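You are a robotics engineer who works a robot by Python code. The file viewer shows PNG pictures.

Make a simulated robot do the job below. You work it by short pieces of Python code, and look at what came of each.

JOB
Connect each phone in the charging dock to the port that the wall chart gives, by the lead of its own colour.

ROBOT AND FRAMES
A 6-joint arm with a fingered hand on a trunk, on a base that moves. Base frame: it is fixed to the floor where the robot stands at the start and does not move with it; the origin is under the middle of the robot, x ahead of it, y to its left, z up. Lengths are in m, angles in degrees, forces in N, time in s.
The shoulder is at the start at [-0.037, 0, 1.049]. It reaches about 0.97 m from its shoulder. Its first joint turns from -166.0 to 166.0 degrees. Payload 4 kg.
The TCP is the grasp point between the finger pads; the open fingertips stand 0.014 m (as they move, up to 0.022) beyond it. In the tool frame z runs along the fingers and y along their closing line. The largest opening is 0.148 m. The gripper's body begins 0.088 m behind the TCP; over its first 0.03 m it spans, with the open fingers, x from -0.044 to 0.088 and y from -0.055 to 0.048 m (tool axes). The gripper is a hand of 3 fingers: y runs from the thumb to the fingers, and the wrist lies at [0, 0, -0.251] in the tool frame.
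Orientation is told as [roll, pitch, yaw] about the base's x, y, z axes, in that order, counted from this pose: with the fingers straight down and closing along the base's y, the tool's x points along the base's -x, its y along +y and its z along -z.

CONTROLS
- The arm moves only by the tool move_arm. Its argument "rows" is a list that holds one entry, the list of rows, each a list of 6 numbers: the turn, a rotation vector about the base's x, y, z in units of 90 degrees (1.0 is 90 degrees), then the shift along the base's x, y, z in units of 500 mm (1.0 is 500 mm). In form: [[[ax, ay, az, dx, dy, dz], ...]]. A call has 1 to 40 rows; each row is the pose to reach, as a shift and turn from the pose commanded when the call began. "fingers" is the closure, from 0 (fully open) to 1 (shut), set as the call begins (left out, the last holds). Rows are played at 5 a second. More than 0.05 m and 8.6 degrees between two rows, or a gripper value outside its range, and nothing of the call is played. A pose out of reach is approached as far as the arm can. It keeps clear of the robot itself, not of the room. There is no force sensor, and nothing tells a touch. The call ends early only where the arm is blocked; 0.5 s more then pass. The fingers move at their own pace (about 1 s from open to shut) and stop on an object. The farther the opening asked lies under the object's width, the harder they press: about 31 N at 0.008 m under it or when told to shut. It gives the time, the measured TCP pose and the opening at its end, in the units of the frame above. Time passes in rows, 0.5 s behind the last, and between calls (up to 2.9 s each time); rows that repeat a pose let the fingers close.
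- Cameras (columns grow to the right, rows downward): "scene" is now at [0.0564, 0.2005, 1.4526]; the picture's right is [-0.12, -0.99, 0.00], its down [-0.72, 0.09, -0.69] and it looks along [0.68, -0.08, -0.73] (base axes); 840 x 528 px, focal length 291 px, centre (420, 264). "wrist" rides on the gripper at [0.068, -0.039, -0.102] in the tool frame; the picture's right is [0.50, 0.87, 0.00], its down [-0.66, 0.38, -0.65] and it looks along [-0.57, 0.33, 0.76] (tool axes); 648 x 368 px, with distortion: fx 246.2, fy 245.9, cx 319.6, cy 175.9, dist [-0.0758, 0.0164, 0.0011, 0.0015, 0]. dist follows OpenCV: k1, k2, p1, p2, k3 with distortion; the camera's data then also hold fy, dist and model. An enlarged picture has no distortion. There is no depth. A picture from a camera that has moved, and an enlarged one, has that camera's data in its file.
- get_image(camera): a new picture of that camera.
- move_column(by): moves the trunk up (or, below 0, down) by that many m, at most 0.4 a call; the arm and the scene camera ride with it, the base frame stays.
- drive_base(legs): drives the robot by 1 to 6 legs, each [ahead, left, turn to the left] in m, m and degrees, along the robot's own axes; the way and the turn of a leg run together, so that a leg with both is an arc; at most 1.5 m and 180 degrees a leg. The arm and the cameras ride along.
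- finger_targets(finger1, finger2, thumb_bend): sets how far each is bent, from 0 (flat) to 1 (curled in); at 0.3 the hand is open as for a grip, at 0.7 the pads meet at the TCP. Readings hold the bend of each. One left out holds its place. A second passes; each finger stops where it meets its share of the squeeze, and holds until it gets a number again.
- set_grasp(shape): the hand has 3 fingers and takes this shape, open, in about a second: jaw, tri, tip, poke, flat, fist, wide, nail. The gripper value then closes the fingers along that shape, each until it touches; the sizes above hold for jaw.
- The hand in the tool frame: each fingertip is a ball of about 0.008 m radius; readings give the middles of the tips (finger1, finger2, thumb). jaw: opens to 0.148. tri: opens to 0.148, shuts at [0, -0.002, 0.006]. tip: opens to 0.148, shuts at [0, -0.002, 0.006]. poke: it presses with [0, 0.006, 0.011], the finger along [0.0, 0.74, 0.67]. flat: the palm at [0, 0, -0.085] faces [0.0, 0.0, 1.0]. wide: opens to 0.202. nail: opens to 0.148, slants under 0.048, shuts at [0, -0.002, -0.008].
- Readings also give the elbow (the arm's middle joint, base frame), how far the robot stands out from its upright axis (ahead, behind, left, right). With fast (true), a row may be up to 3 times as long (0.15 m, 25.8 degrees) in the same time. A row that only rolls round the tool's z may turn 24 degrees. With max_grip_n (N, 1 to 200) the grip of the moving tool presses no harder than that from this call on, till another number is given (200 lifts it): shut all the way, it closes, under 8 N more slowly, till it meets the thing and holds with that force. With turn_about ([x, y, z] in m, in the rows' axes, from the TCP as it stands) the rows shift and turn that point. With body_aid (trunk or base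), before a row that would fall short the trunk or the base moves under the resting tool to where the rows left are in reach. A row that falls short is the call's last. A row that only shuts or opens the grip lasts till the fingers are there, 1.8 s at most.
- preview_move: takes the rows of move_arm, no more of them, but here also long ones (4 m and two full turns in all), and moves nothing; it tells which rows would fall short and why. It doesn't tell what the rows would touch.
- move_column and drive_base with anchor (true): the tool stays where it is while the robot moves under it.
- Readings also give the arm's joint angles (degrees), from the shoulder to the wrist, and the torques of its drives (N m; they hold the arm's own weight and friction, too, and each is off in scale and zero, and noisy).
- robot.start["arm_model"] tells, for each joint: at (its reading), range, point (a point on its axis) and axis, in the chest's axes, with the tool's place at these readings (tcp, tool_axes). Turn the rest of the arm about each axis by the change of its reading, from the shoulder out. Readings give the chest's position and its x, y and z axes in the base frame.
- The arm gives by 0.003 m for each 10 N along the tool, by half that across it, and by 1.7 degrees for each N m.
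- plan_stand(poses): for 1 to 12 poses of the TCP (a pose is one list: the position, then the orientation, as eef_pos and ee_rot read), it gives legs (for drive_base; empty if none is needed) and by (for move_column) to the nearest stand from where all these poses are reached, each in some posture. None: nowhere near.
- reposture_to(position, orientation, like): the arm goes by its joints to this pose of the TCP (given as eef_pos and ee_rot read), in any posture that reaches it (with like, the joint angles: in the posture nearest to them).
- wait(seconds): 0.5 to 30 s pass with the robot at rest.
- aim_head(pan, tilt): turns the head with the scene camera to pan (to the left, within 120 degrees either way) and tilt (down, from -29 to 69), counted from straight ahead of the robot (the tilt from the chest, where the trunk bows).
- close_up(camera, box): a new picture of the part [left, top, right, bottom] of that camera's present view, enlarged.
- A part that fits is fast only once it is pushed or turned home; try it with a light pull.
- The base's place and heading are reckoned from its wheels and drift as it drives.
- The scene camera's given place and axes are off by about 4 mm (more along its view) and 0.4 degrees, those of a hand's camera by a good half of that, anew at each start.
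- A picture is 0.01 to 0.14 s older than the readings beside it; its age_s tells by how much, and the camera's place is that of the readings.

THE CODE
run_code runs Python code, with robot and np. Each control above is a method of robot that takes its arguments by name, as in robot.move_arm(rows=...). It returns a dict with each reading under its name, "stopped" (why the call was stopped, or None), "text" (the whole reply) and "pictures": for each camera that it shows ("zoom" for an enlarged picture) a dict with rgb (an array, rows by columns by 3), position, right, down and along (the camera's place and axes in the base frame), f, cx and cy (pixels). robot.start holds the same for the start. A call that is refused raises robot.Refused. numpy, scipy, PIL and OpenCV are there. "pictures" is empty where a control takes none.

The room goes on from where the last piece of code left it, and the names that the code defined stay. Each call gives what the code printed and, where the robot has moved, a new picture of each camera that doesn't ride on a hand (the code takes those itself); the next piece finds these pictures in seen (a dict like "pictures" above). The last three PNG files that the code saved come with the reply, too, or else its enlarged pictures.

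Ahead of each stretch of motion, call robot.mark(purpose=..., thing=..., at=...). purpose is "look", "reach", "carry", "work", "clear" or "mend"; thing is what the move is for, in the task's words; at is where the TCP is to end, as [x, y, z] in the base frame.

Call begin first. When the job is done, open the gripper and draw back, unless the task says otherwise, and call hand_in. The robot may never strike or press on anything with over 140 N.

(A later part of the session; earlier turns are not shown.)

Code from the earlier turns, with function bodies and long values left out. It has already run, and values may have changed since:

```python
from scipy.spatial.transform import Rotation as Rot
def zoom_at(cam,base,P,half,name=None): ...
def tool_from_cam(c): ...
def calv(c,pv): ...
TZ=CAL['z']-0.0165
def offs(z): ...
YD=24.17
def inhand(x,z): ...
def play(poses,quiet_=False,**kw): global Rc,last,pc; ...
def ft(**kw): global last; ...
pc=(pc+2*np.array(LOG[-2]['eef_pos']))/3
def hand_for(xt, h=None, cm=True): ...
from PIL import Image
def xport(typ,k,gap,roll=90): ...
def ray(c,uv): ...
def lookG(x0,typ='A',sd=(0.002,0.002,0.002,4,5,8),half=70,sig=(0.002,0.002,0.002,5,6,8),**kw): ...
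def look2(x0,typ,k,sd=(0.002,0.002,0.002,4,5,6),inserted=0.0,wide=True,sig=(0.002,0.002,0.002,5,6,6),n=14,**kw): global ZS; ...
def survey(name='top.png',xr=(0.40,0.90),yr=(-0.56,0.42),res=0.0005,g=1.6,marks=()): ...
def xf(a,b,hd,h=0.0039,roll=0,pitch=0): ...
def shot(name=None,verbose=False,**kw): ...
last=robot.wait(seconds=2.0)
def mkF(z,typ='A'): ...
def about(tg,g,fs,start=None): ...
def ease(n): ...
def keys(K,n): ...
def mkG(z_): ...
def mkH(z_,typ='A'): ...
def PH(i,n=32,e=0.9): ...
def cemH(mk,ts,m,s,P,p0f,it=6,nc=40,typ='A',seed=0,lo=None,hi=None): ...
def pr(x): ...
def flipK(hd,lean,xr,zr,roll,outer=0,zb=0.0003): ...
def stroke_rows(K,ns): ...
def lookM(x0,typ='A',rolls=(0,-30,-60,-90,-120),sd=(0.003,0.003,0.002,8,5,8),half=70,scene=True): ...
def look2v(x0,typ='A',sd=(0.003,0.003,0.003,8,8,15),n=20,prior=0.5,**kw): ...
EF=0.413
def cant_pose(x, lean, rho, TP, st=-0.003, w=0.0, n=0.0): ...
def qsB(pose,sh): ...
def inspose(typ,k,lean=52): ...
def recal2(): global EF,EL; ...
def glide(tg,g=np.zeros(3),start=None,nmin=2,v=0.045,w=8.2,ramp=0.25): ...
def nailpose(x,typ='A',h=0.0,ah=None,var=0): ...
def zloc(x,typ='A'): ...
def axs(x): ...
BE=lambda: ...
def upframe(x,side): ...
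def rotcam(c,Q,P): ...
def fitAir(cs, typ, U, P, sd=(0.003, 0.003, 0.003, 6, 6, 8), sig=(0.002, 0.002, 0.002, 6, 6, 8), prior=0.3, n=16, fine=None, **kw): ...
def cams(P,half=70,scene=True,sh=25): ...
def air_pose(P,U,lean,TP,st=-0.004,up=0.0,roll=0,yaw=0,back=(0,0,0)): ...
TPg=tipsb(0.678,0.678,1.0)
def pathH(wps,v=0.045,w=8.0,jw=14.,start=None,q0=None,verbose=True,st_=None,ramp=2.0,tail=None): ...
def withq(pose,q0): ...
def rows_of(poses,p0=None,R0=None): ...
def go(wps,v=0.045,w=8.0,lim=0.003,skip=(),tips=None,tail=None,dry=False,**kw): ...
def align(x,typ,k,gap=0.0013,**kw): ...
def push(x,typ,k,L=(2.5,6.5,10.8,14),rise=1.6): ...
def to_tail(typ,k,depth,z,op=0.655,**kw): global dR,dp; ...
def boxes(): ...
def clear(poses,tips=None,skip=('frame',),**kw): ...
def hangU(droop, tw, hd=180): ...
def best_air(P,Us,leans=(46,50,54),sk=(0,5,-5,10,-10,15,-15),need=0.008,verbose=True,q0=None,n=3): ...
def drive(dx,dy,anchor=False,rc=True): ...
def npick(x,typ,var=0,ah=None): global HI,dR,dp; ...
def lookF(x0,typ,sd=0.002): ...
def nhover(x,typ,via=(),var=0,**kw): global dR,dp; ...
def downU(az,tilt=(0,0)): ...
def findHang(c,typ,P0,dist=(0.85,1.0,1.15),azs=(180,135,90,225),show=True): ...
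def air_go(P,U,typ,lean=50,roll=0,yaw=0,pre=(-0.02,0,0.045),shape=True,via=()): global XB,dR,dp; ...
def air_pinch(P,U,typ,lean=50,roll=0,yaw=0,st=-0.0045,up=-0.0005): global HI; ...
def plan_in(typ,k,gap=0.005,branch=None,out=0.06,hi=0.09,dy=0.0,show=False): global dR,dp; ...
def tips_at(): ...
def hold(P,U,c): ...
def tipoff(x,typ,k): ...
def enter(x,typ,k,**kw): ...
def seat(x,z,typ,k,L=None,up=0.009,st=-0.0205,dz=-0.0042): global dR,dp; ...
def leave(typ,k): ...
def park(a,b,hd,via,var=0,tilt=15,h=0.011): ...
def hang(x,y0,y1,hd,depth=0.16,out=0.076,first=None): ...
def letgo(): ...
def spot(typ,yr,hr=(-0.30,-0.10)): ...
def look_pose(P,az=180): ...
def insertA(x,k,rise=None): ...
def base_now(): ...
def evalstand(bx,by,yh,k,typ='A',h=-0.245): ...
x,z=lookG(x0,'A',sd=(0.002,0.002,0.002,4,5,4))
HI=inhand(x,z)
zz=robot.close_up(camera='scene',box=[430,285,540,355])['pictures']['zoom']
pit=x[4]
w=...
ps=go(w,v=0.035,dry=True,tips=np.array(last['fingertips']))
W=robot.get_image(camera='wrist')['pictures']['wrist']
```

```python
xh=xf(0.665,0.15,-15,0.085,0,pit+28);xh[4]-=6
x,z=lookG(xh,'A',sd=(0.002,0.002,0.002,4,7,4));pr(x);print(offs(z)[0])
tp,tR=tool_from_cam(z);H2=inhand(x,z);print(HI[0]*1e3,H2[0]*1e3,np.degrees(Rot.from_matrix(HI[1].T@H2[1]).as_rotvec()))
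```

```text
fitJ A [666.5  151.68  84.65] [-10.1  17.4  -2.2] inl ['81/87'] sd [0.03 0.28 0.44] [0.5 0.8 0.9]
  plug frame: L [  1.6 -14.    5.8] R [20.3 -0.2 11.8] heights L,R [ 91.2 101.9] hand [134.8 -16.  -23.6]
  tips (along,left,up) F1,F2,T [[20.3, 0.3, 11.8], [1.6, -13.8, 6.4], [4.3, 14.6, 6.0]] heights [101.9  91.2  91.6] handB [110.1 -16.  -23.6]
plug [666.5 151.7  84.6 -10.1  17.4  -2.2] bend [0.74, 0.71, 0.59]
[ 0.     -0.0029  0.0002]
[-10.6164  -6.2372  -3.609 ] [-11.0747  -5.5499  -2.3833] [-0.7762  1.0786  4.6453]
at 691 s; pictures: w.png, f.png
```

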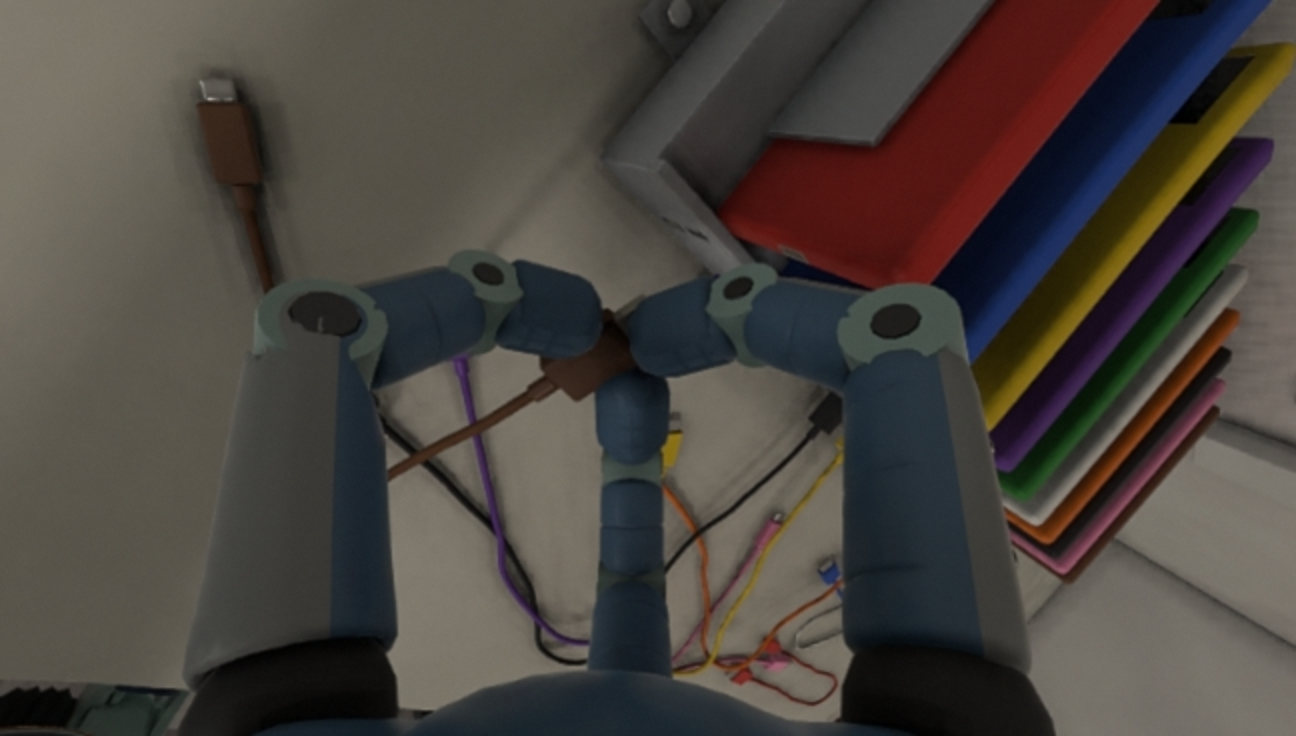

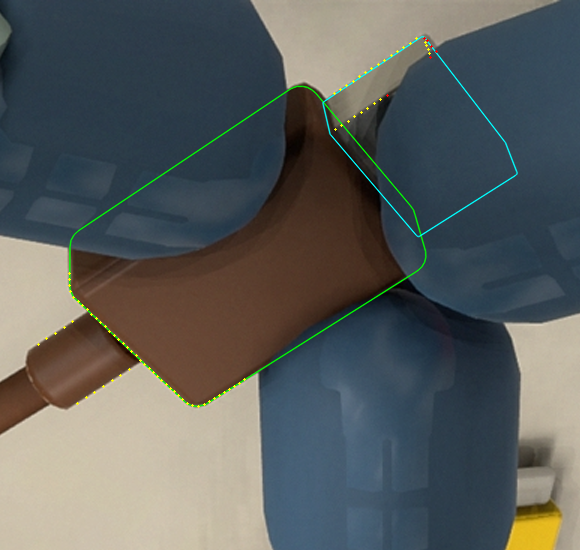

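```python
HI=H2;dp,dR=np.array([0,0,0.001]),np.eye(3);pit=x[4]-28
w=[hand_for(xf(0.595,0.22,25,0.16,0,pit+25)),hand_for(xf(0.50,0.30,68,0.205,0,pit+18)),hand_for(xf(0.43,0.375,92,0.17,0,pit+12))]
ps=go(w,v=0.03,w=6.5,dry=True,tips=np.array(last['fingertips']))
robot.mark(purpose='carry',thing='brown lead, dock plug (open the bend before hanging it)',at=w[-1][0].tolist())
play(ps)
im=survey('top.png',xr=(0.30,0.80),yr=(-0.1,0.42),res=0.0005)
W=robot.get_image(camera='wrist')['pictures']['wrist'];Image.fromarray(W['rgb']).resize((1296,736),Image.BICUBIC).save('w.png')
```

```text
rows 19 way [[1, 28, 60, -9, 51, 77], [0, 17, 67, 12, 60, 34], [-7, 11, 67, 14, 79, 1], [-21, 8, 78, 7, 77, -10]] J2min 8 J3 60 78 |J5|min 51
clearance all > 12 mm
t 695.2 tips [[9.0, 4.9, -9.8], [-14.2, 8.7, -8.1], [0.3, -15.8, -8.1]] q [-21, 8, 78, 7, 77, -10] tq [0.35, -17.18, -8.05, 0.5, 0.05, 0.07] err [-1.4  0.4 -0.1]
at 695 s; pictures: scene, top.png, w.png
```

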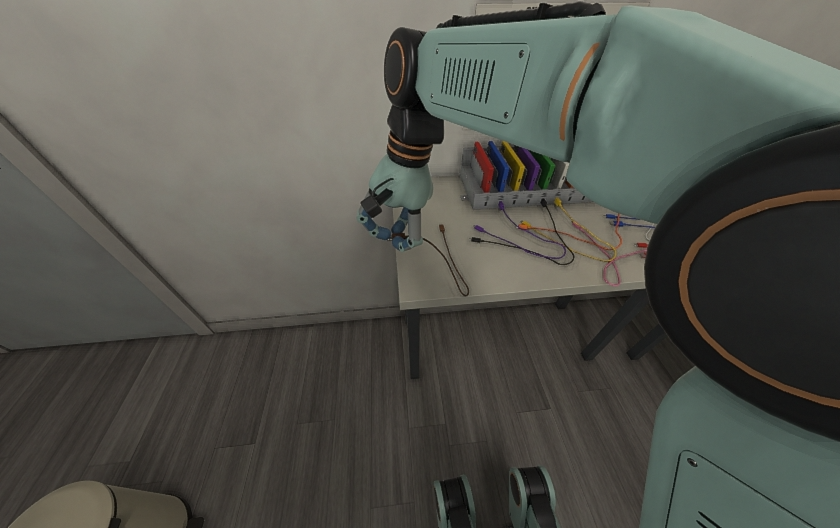

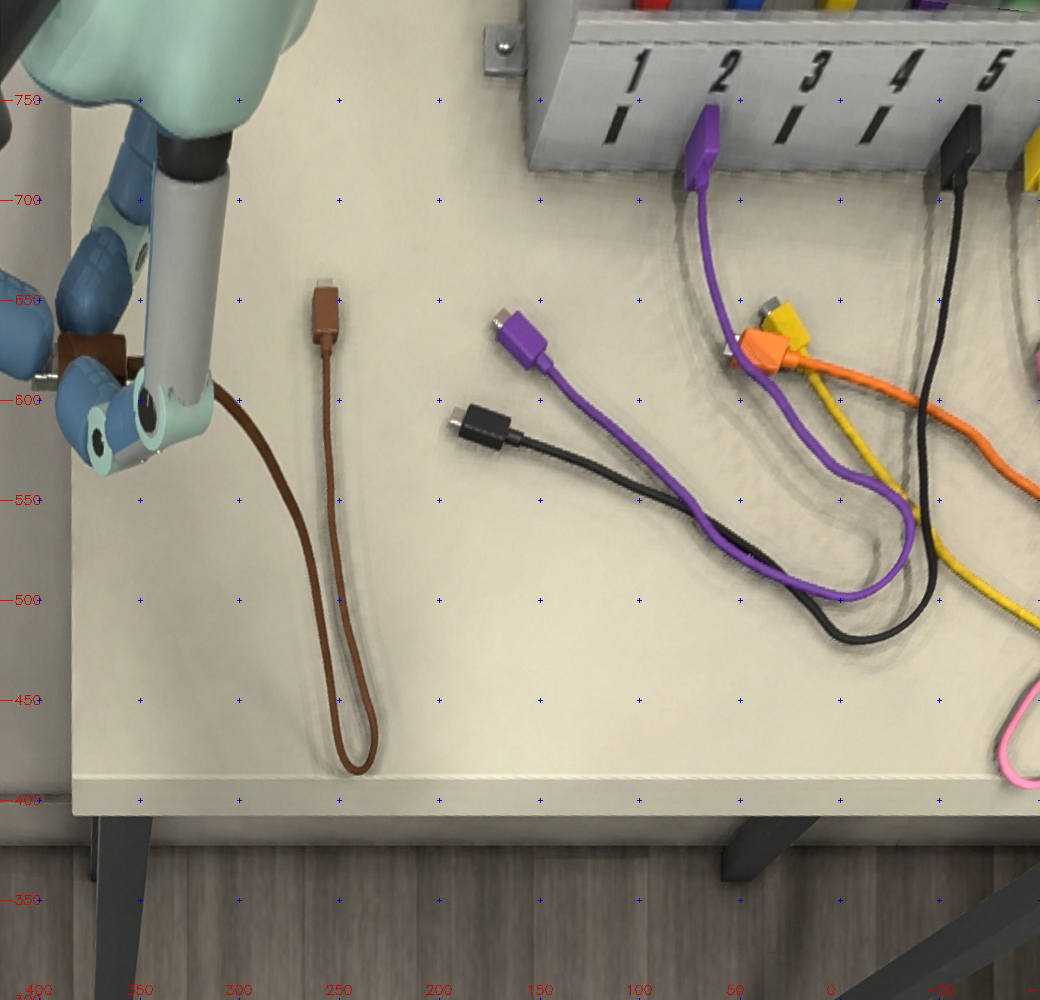

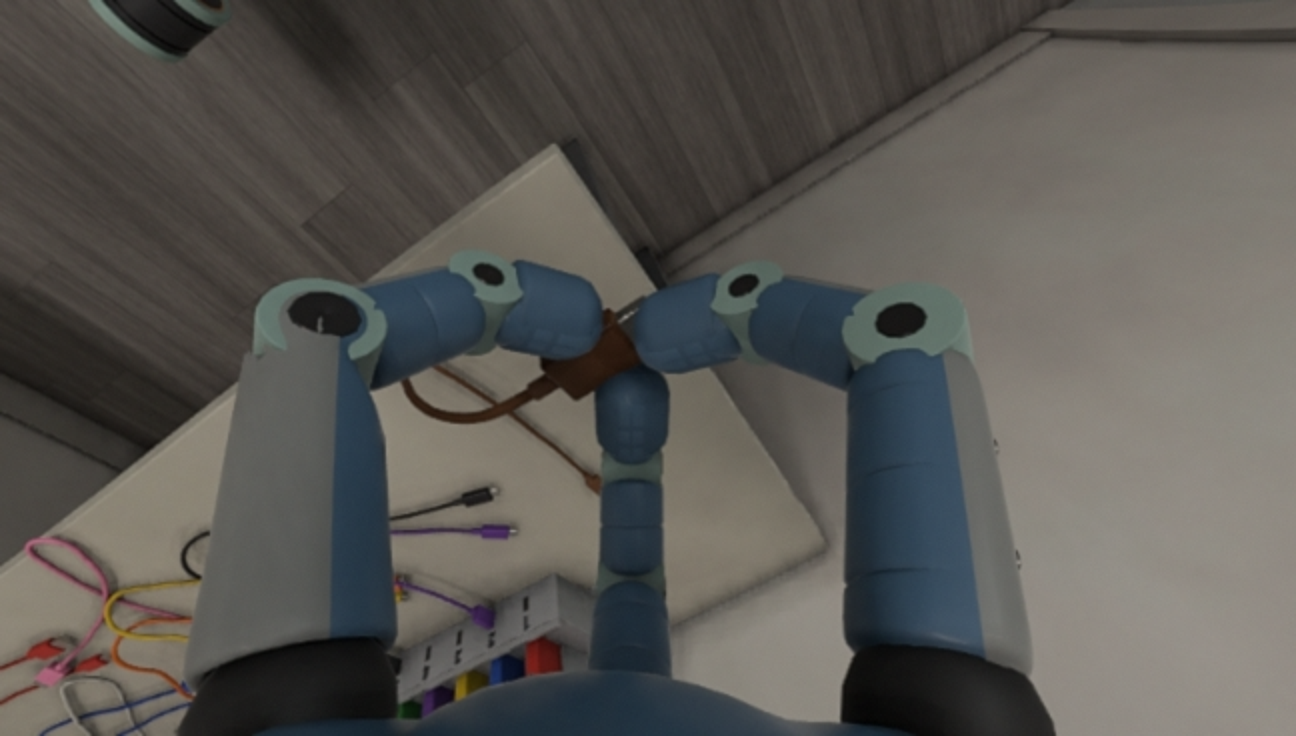

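```python
w=[hand_for(xf(0.395,0.43,98,0.07,0,pit+6)),hand_for(xf(0.355,0.43,106,-0.04,0,pit)),hand_for(xf(0.340,0.37,112,-0.13,0,pit)),hand_for(xf(0.338,0.31,118,-0.168,0,pit))]
ps=go(w,v=0.03,w=6.5,dry=True,tips=np.array(last['fingertips']),lim=0.006)
robot.mark(purpose='carry',thing='brown lead, plug (hang it over the edge to grip it by its faces)',at=w[-1][0].tolist())
play(ps)
im=survey('top.png',xr=(0.30,0.80),yr=(-0.1,0.42),res=0.0005)
W=robot.get_image(camera='wrist')['pictures']['wrist'];Image.fromarray(W['rgb']).resize((1296,736),Image.BICUBIC).save('w.png')
```

```text
rows 17 way [[-21, 8, 78, 7, 77, -10], [-31, 11, 91, -2, 64, -4], [-35, 16, 105, -10, 48, -2], [-27, 20, 117, -12, 32, -12], [-20, 22, 122, -11, 24, -26]] J2min 8 J3 78 122 |J5|min 24
clearance all > 12 mm
t 699.3 tips [[9.0, 4.9, -9.8], [-14.2, 8.7, -8.1], [0.3, -15.8, -8.1]] q [-20, 22, 122, -11, 24, -25] tq [-0.42, -17.93, -4.17, 0.02, 0.1, 0.18] err [-0.1  0.3  0.8]
at 701 s; pictures: scene, top.png, w.png
```

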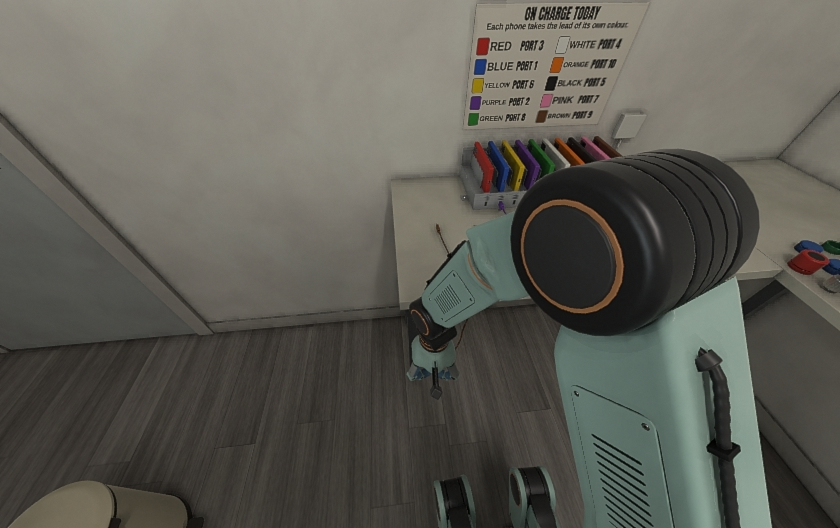

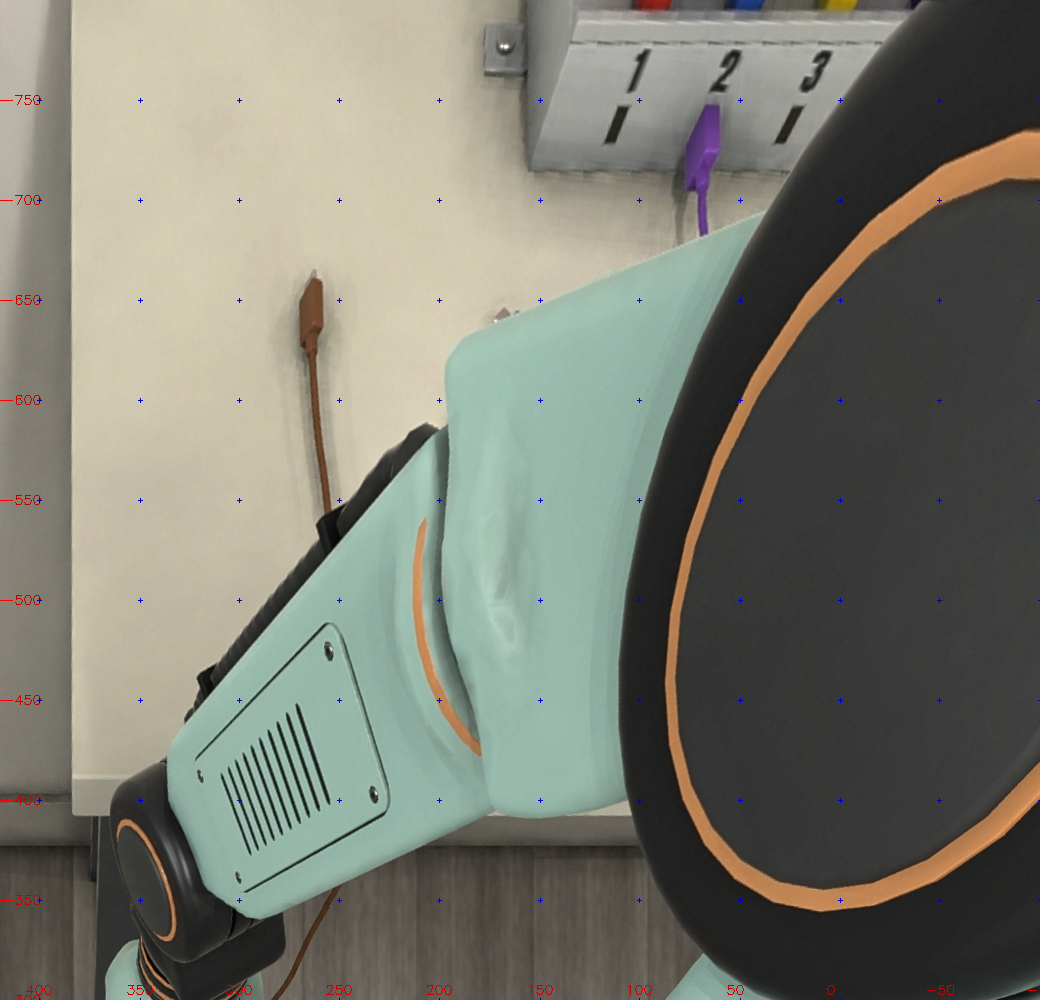

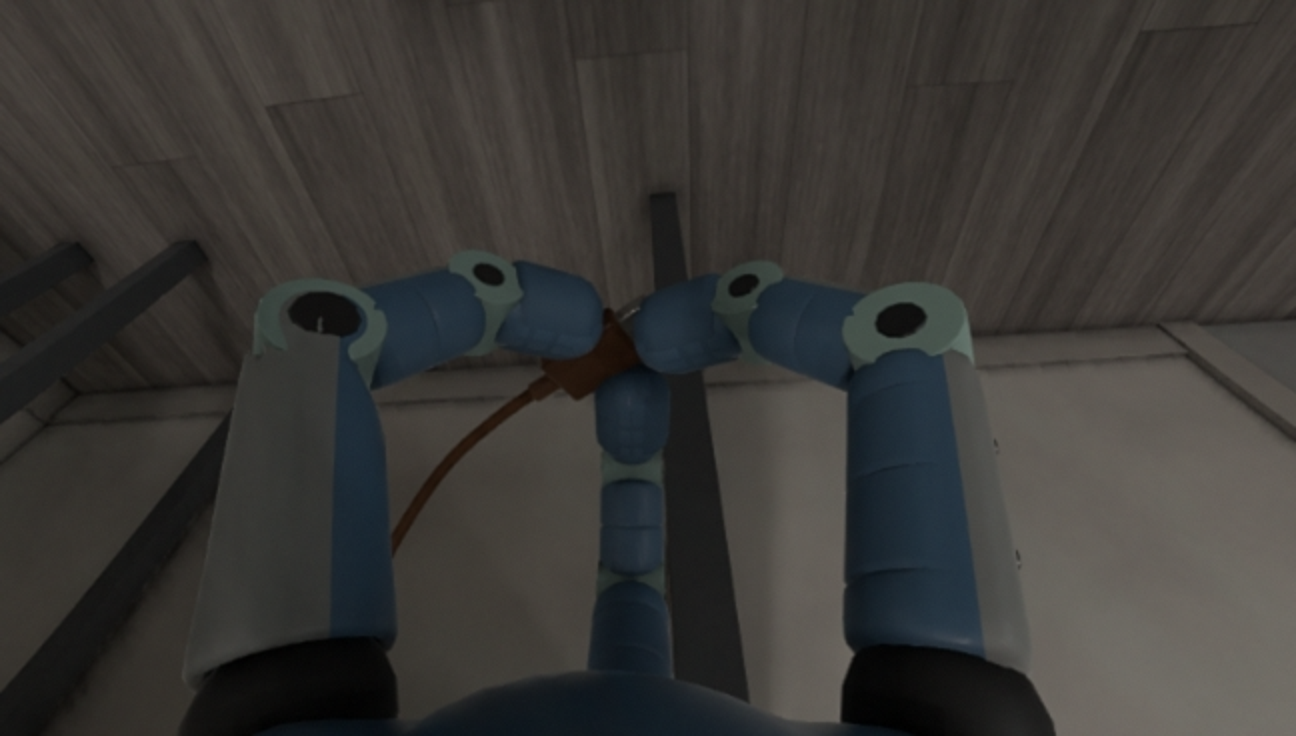

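```python
robot.mark(purpose='clear',thing='brown lead, let the plug hang',at=pc.tolist())
letgo()
```

```text
t 703.0 tips [[27.4, 15.4, -7.0], [-29.0, 16.9, -6.7], [0.0, -32.5, -6.9]] q [-20, 22, 122, -11, 24, -25] tq [-0.13, -17.63, -3.7, 0.13, 0.06, 0.12] err [-0.1  0.4  0.9]
at 703 s; pictures: scene
```

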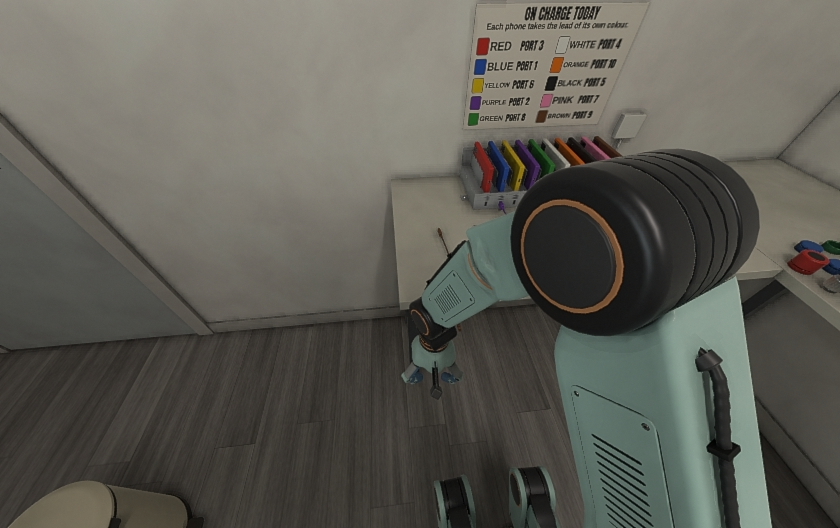

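```python
im=survey('top.png',xr=(0.30,0.80),yr=(-0.1,0.42),res=0.0005)
W=robot.get_image(camera='wrist')['pictures']['wrist'];Image.fromarray(np.clip(W['rgb']*1.5,0,255).astype(np.uint8)).resize((1296,736),Image.BICUBIC).save('w.png')
```

```text
at 707 s; pictures: top.png, w.png
```

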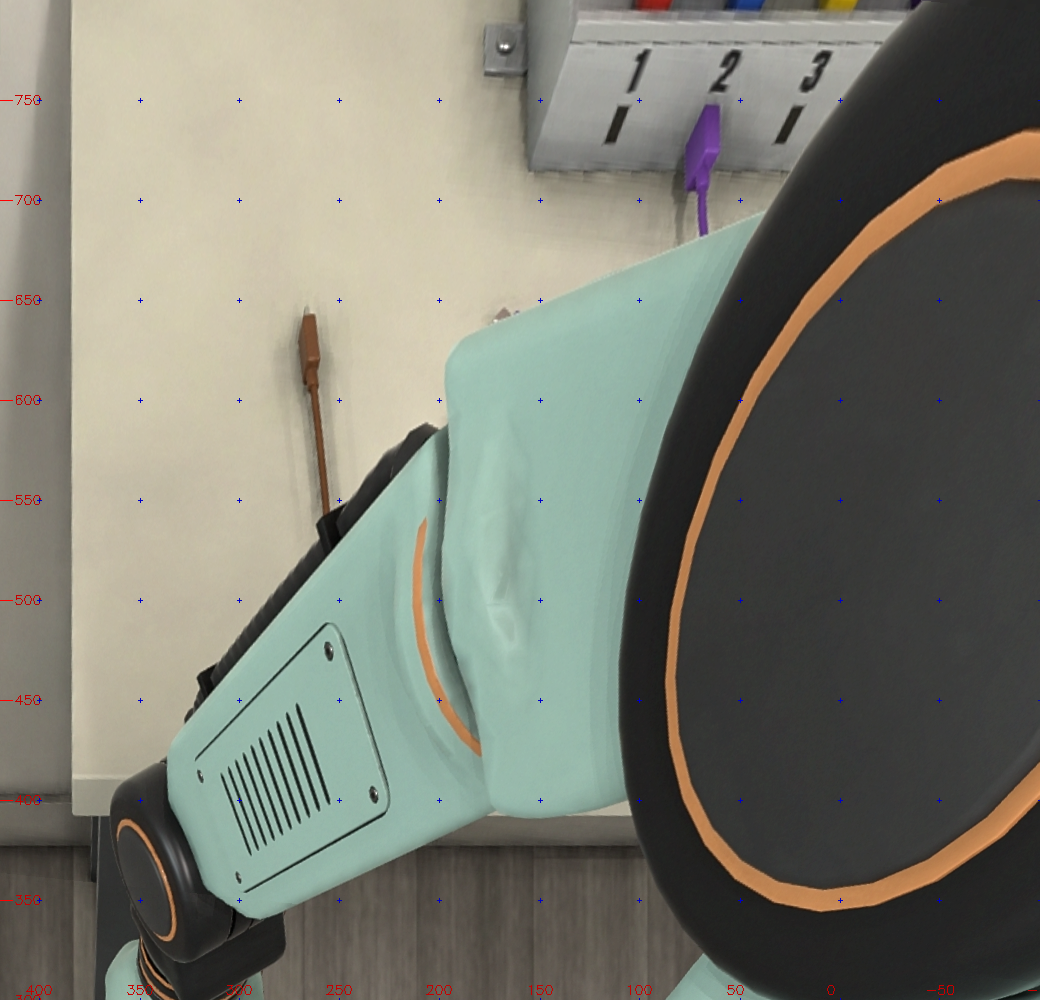

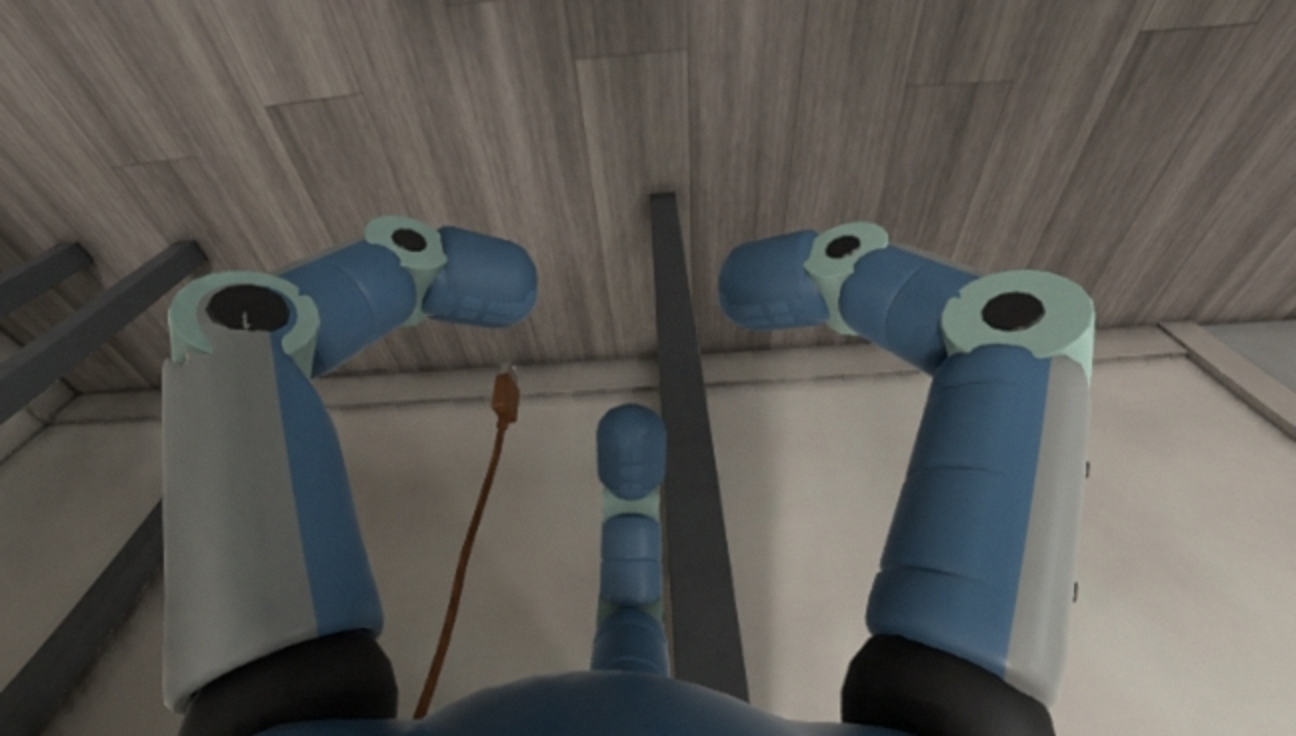

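```python
W,pv=shot(verbose=False);Wc=calv(W,pv);o,d=ray(Wc,(505/2,397/2))
for hh in(-0.235,-0.245,-0.255,-0.265): P0=o+d*((TZ+hh-o[2])/d[2]);print(np.round(BE()@(P0-[0,0,TZ])*1e3))
P0=o+d*((TZ-0.25-o[2])/d[2])
zw=calv(zoom_at('wrist',Wc,P0,30),pv);Pd,Ud=findHang(zw,'A',P0)
```

```text
no ports in view
[ 419.  253. -235.]
[ 429.  248. -245.]
[ 439.  243. -255.]
[ 449.  238. -265.]
172 210 220 [ 431.5  247.6 -246.3] nose [-0.03 -0.09 -1.  ] up [-0.99 -0.15  0.04]
172 210 220 [ 431.5  247.6 -246.3] nose [-0.03 -0.09 -1.  ] up [-0.99 -0.15  0.04]
172 210 220 [ 431.5  247.6 -246.3] nose [-0.03 -0.09 -1.  ] up [-0.99 -0.15  0.04]
171 209 220 [ 431.5  247.6 -246.3] nose [-0.03 -0.09 -1.  ] up [-0.99 -0.15  0.04]
at 707 s; pictures: f.png
```

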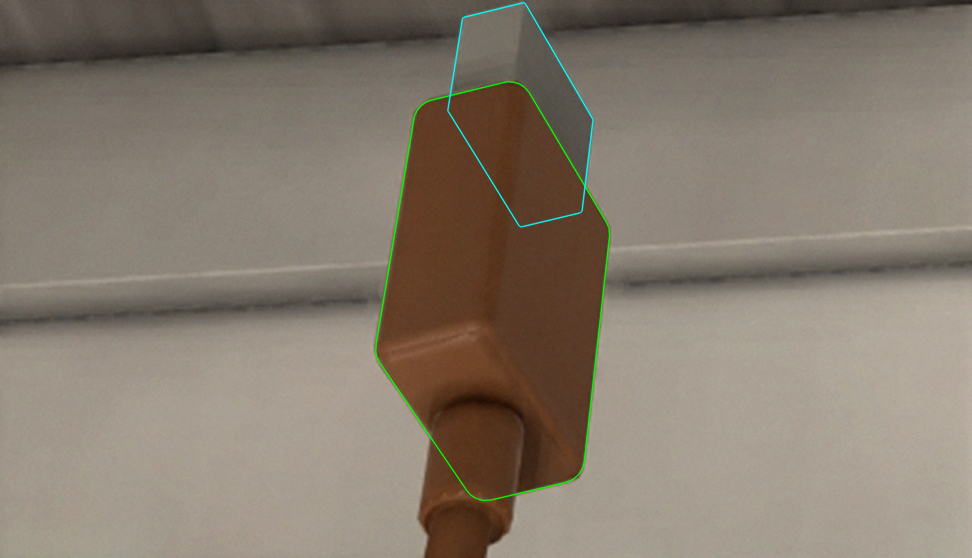

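```python
robot.mark(purpose='reach',thing='brown lead, hanging plug',at=Pd.tolist())
ft(finger1=0.62,finger2=0.62,thumb_bend=1.0)
Pd,Ud=air_go(Pd,Ud,'A',shape=False,pre=(-0.018,0,0.022),via=[air_pose(Pd,Ud,50,TPg,back=(-0.05,0,0.055))])
```

```text
t 708.2 bend [0.63, 0.62, 0.58] tips [[23.5, 14.6, -3.6], [-23.4, 14.0, -4.0], [0.7, -18.8, -9.0]] 
rows 12 way [[-20, 22, 122, -11, 24, -25], [-11, 27, 144, 11, -43, -11], [-10, 34, 137, 10, -42, -11], [-9, 37, 132, 10, -41, -11]] J2min 17 J3 122 147 |J5|min 0
clearance all > 12 mm
t 711.1 tips [[19.7, 11.0, 5.6], [-20.4, 11.0, 5.5], [-0.2, 27.2, -37.7]] q [-10, 37, 132, 10, -41, -11] tq [0.27, -18.37, -1.47, -0.05, -0.48, 0.2] err [-2.   1.3 -0.3]
no ports in view
fitJ A [ 430.65  247.16 -246.87] [-25.6   0.4  90.1] inl ['185/210'] sd [0.15 0.15 0.22] [0.3 0.4 0.3]
  plug frame: L [ -7.8  -3.1 -18.5] R [-7.1 -3.  21.6] heights L,R [-250. -250.] hand [-0.  49.8 -0.1]
air [ 432.   248.4 -245.8] nose [-0.04 -0.08 -1.  ] up [-0.99 -0.14  0.05] tips [[-7.1, -21.6, -3.0], [-7.8, 18.5, -3.1], [-50.8, -2.3, 12.8]] hand [ 0.8 49.3 -0.2]
at 711 s; pictures: scene, w.png, f.png
```

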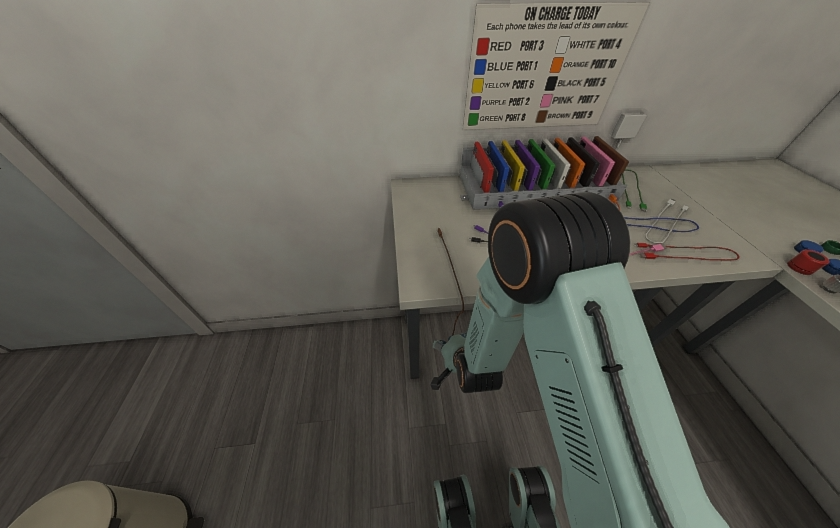

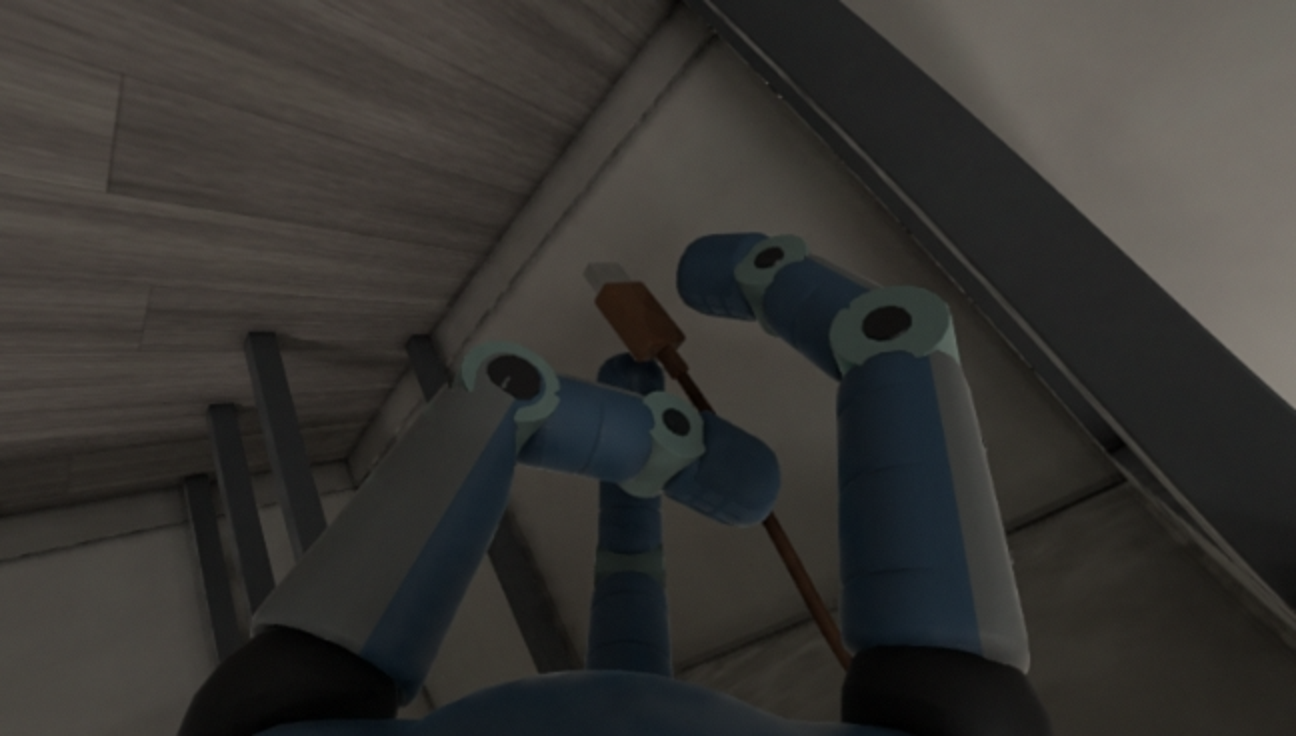

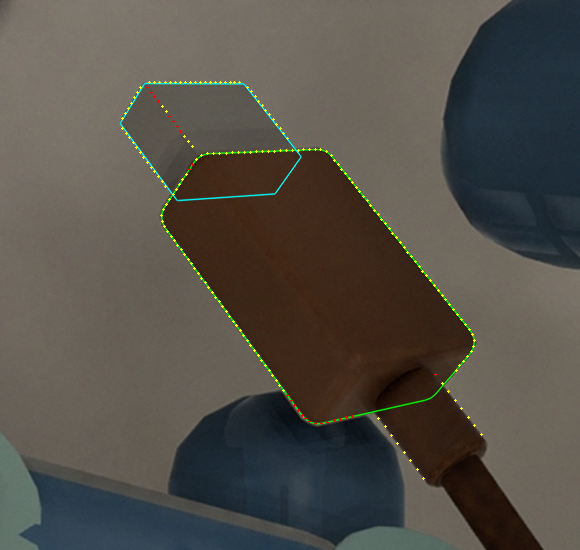

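```python
Pd,Ud=air_pinch(Pd,Ud,'A',lean=51,st=-0.0045,up=0.001);print(tips_at())
assert abs(tips_at()[2])<3.2
ps=plan_in('A',9,show=True)
```

```text
t 711.8 tips [[19.7, 11.0, 5.6], [-20.4, 11.0, 5.5], [-0.2, 27.2, -37.7]] q [-9, 36, 131, 9, -38, -10] tq [0.7, -19.1, -1.28, -0.02, -0.42, 0.09] err [-1.4  0.9 -0.3]
t 713.2 bend [0.68, 0.68, 1.0] tips [[9.8, 4.7, 6.4], [-11.0, 4.7, 7.2], [-0.2, 27.2, -37.7]] 
no ports in view
fitJ A [ 432.33  248.04 -245.35] [-25.7   1.5  92. ] inl ['132/151'] sd [0.23 0.23 0.32] [0.2 0.4 0.5]
  plug frame: L [ -2.2  -0.6 -10.3] R [-2.5  0.7 10.5] heights L,R [-245.6 -245.1] hand [ 0.  51.1  0.1]
air [ 431.5  248.6 -246.3] nose [-0.06 -0.07 -1.  ] up [-0.99 -0.11  0.07] tips [[-2.5, -10.5, 0.7], [-2.2, 10.3, -0.6], [-50.8, -0.9, 11.8]] hand [ 1.  49.6 -1.9]
ray fix 1.5; tips at [-3.  -0.8  1.2]
[-2.9636 -0.8     1.1842]
branch [38, 49, 46, -126, -41, -67] vert False rows 28 clear 4.4 J3max 156 ok False
branch [38, 49, 46, -126, -41, -67] vert True rows 34 clear 4.4 J3max 134 ok True
branch [38, 49, 46, 54, 41, 113] vert False rows 29 clear 4.4 J3max 145 ok False
branch [38, 49, 46, 54, 41, 113] vert True rows 35 clear 4.4 J3max 134 ok True
[ 417.  245. -234.] [-0.1  -0.06 -0.99] [ -9.  34. 132.   9. -35. -10.]
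[ 376.  245. -186.] [-0.32  0.   -0.95] [ -8.  22. 134.   6. -11.  -4.]
[ 352.  246. -121.] [-0.51  0.01 -0.86] [ -8.  11. 129.   2.  16.   1.]
[343. 247. -32.] [-0.57 -0.04 -0.82] [ -9.   1. 124.  -3.  37.   5.]
[347. 228.  34.] [-0.44 -0.2  -0.87] [-11.  -9. 125. -12.  39.   4.]
[380. 176.  66.] [-0.25 -0.39 -0.88] [ -6. -13. 125. -22.  33.  -3.]
[418. 121.  84.] [-0.09 -0.58 -0.81] [  1. -12. 125. -32.  25. -12.]
[450.  73.  92.] [ 0.07 -0.73 -0.68] [  7.  -9. 123. -41.  17. -21.]
[474.  35.  94.] [ 0.23 -0.81 -0.54] [ 13.  -6. 122. -50.   8. -31.]
[493.  -4.  93.] [ 0.39 -0.83 -0.39] [ 20.  -2. 120. -59.  -1. -40.]
[510. -45.  91.] [ 0.55 -0.8  -0.25] [ 26.   3. 117. -68.  -9. -49.]
[527. -85.  87.] [ 0.7  -0.7  -0.13] [ 32.   8. 111. -78. -18. -57.]
[ 546. -125.   81.] [ 0.83 -0.55 -0.05] [ 37.  14. 103. -87. -25. -65.]
[ 570. -161.   73.] [ 0.93 -0.37 -0.  ] [ 40.  22.  92. -97. -32. -71.]
[ 602. -193.   62.] [ 0.98 -0.17  0.01] [  41.   30.   78. -108.  -37.  -75.]
[ 644. -218.   49.] [ 1.  0. -0.] [  40.   40.   61. -119.  -40.  -77.]
[ 684. -218.   31.] [ 1.  0. -0.] [  38.   48.   48. -125.  -41.  -68.]
at 713 s; pictures: scene, w.png, f.png
```

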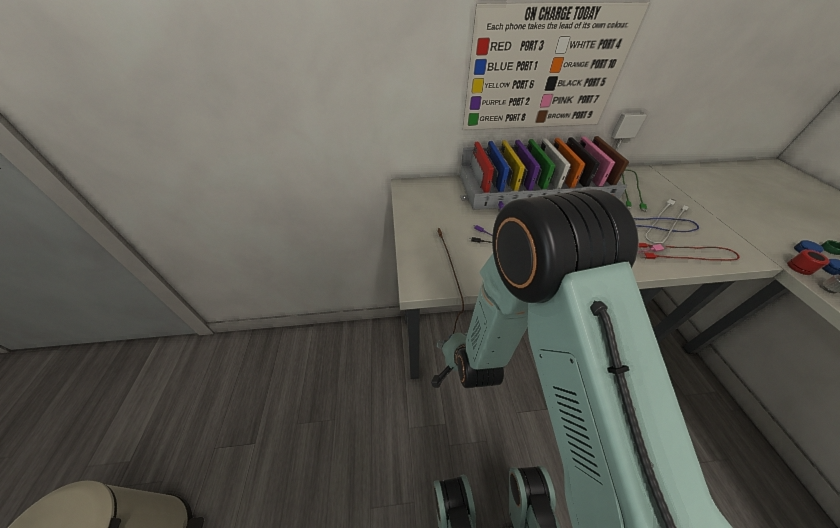

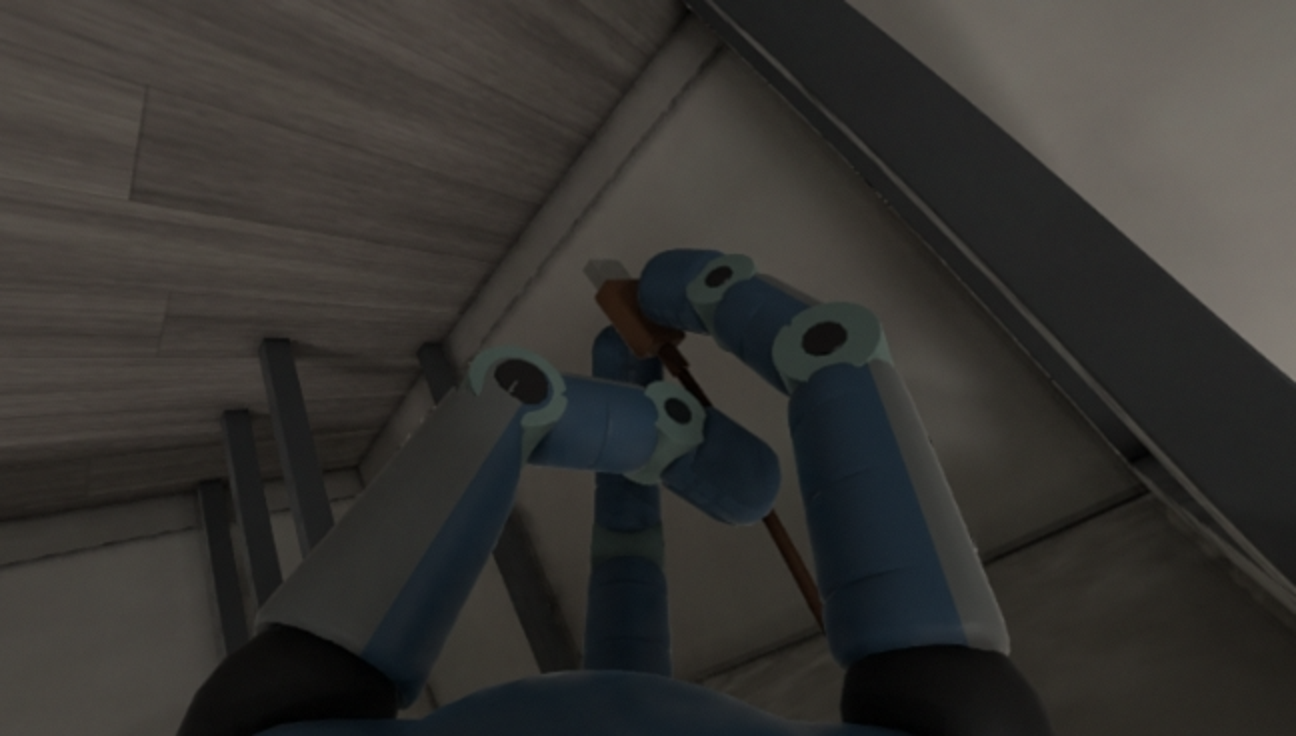

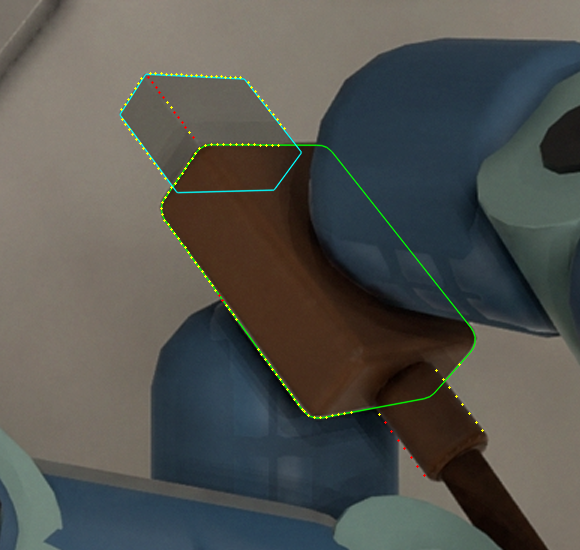

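```python
robot.mark(purpose='carry',thing='brown lead, dock plug to port 9',at=ps[-1][0].tolist())
play(ps);x,z=look2(xport('A',9,0.005),'A',9)
```

```text
t 720.5 tips [[9.6, 4.1, 6.3], [-9.1, 5.0, 5.9], [0.0, 27.4, -40.5]] q [38, 49, 46, -126, -41, -67] tq [4.36, -27.7, -8.33, 0.83, 0.42, 0.05] err [0.3 0.  0. ]
   tieE n 52 (17 horiz) score 0.36 shift [-0.01 -0.1 ]
fitJ A [ 694.98 -216.43   19.09] [ 3.4  3.6 87.8] inl ['109/120', '67/78'] sd [0.03 0.07 0.08] [0.2 0.3 0.4]
  plug frame: L [-3.1  0.9 -8.5] R [-2.9  1.3 10.2] heights L,R [19.5 20.6] hand [25.8 49.5 -2.1]
  tip rel port: ahead -4.32 left 1.80 up 3.87 | yaw 3.4 pitch 3.6 roll 87.8
at 720 s; pictures: scene, w.png, f.png
```

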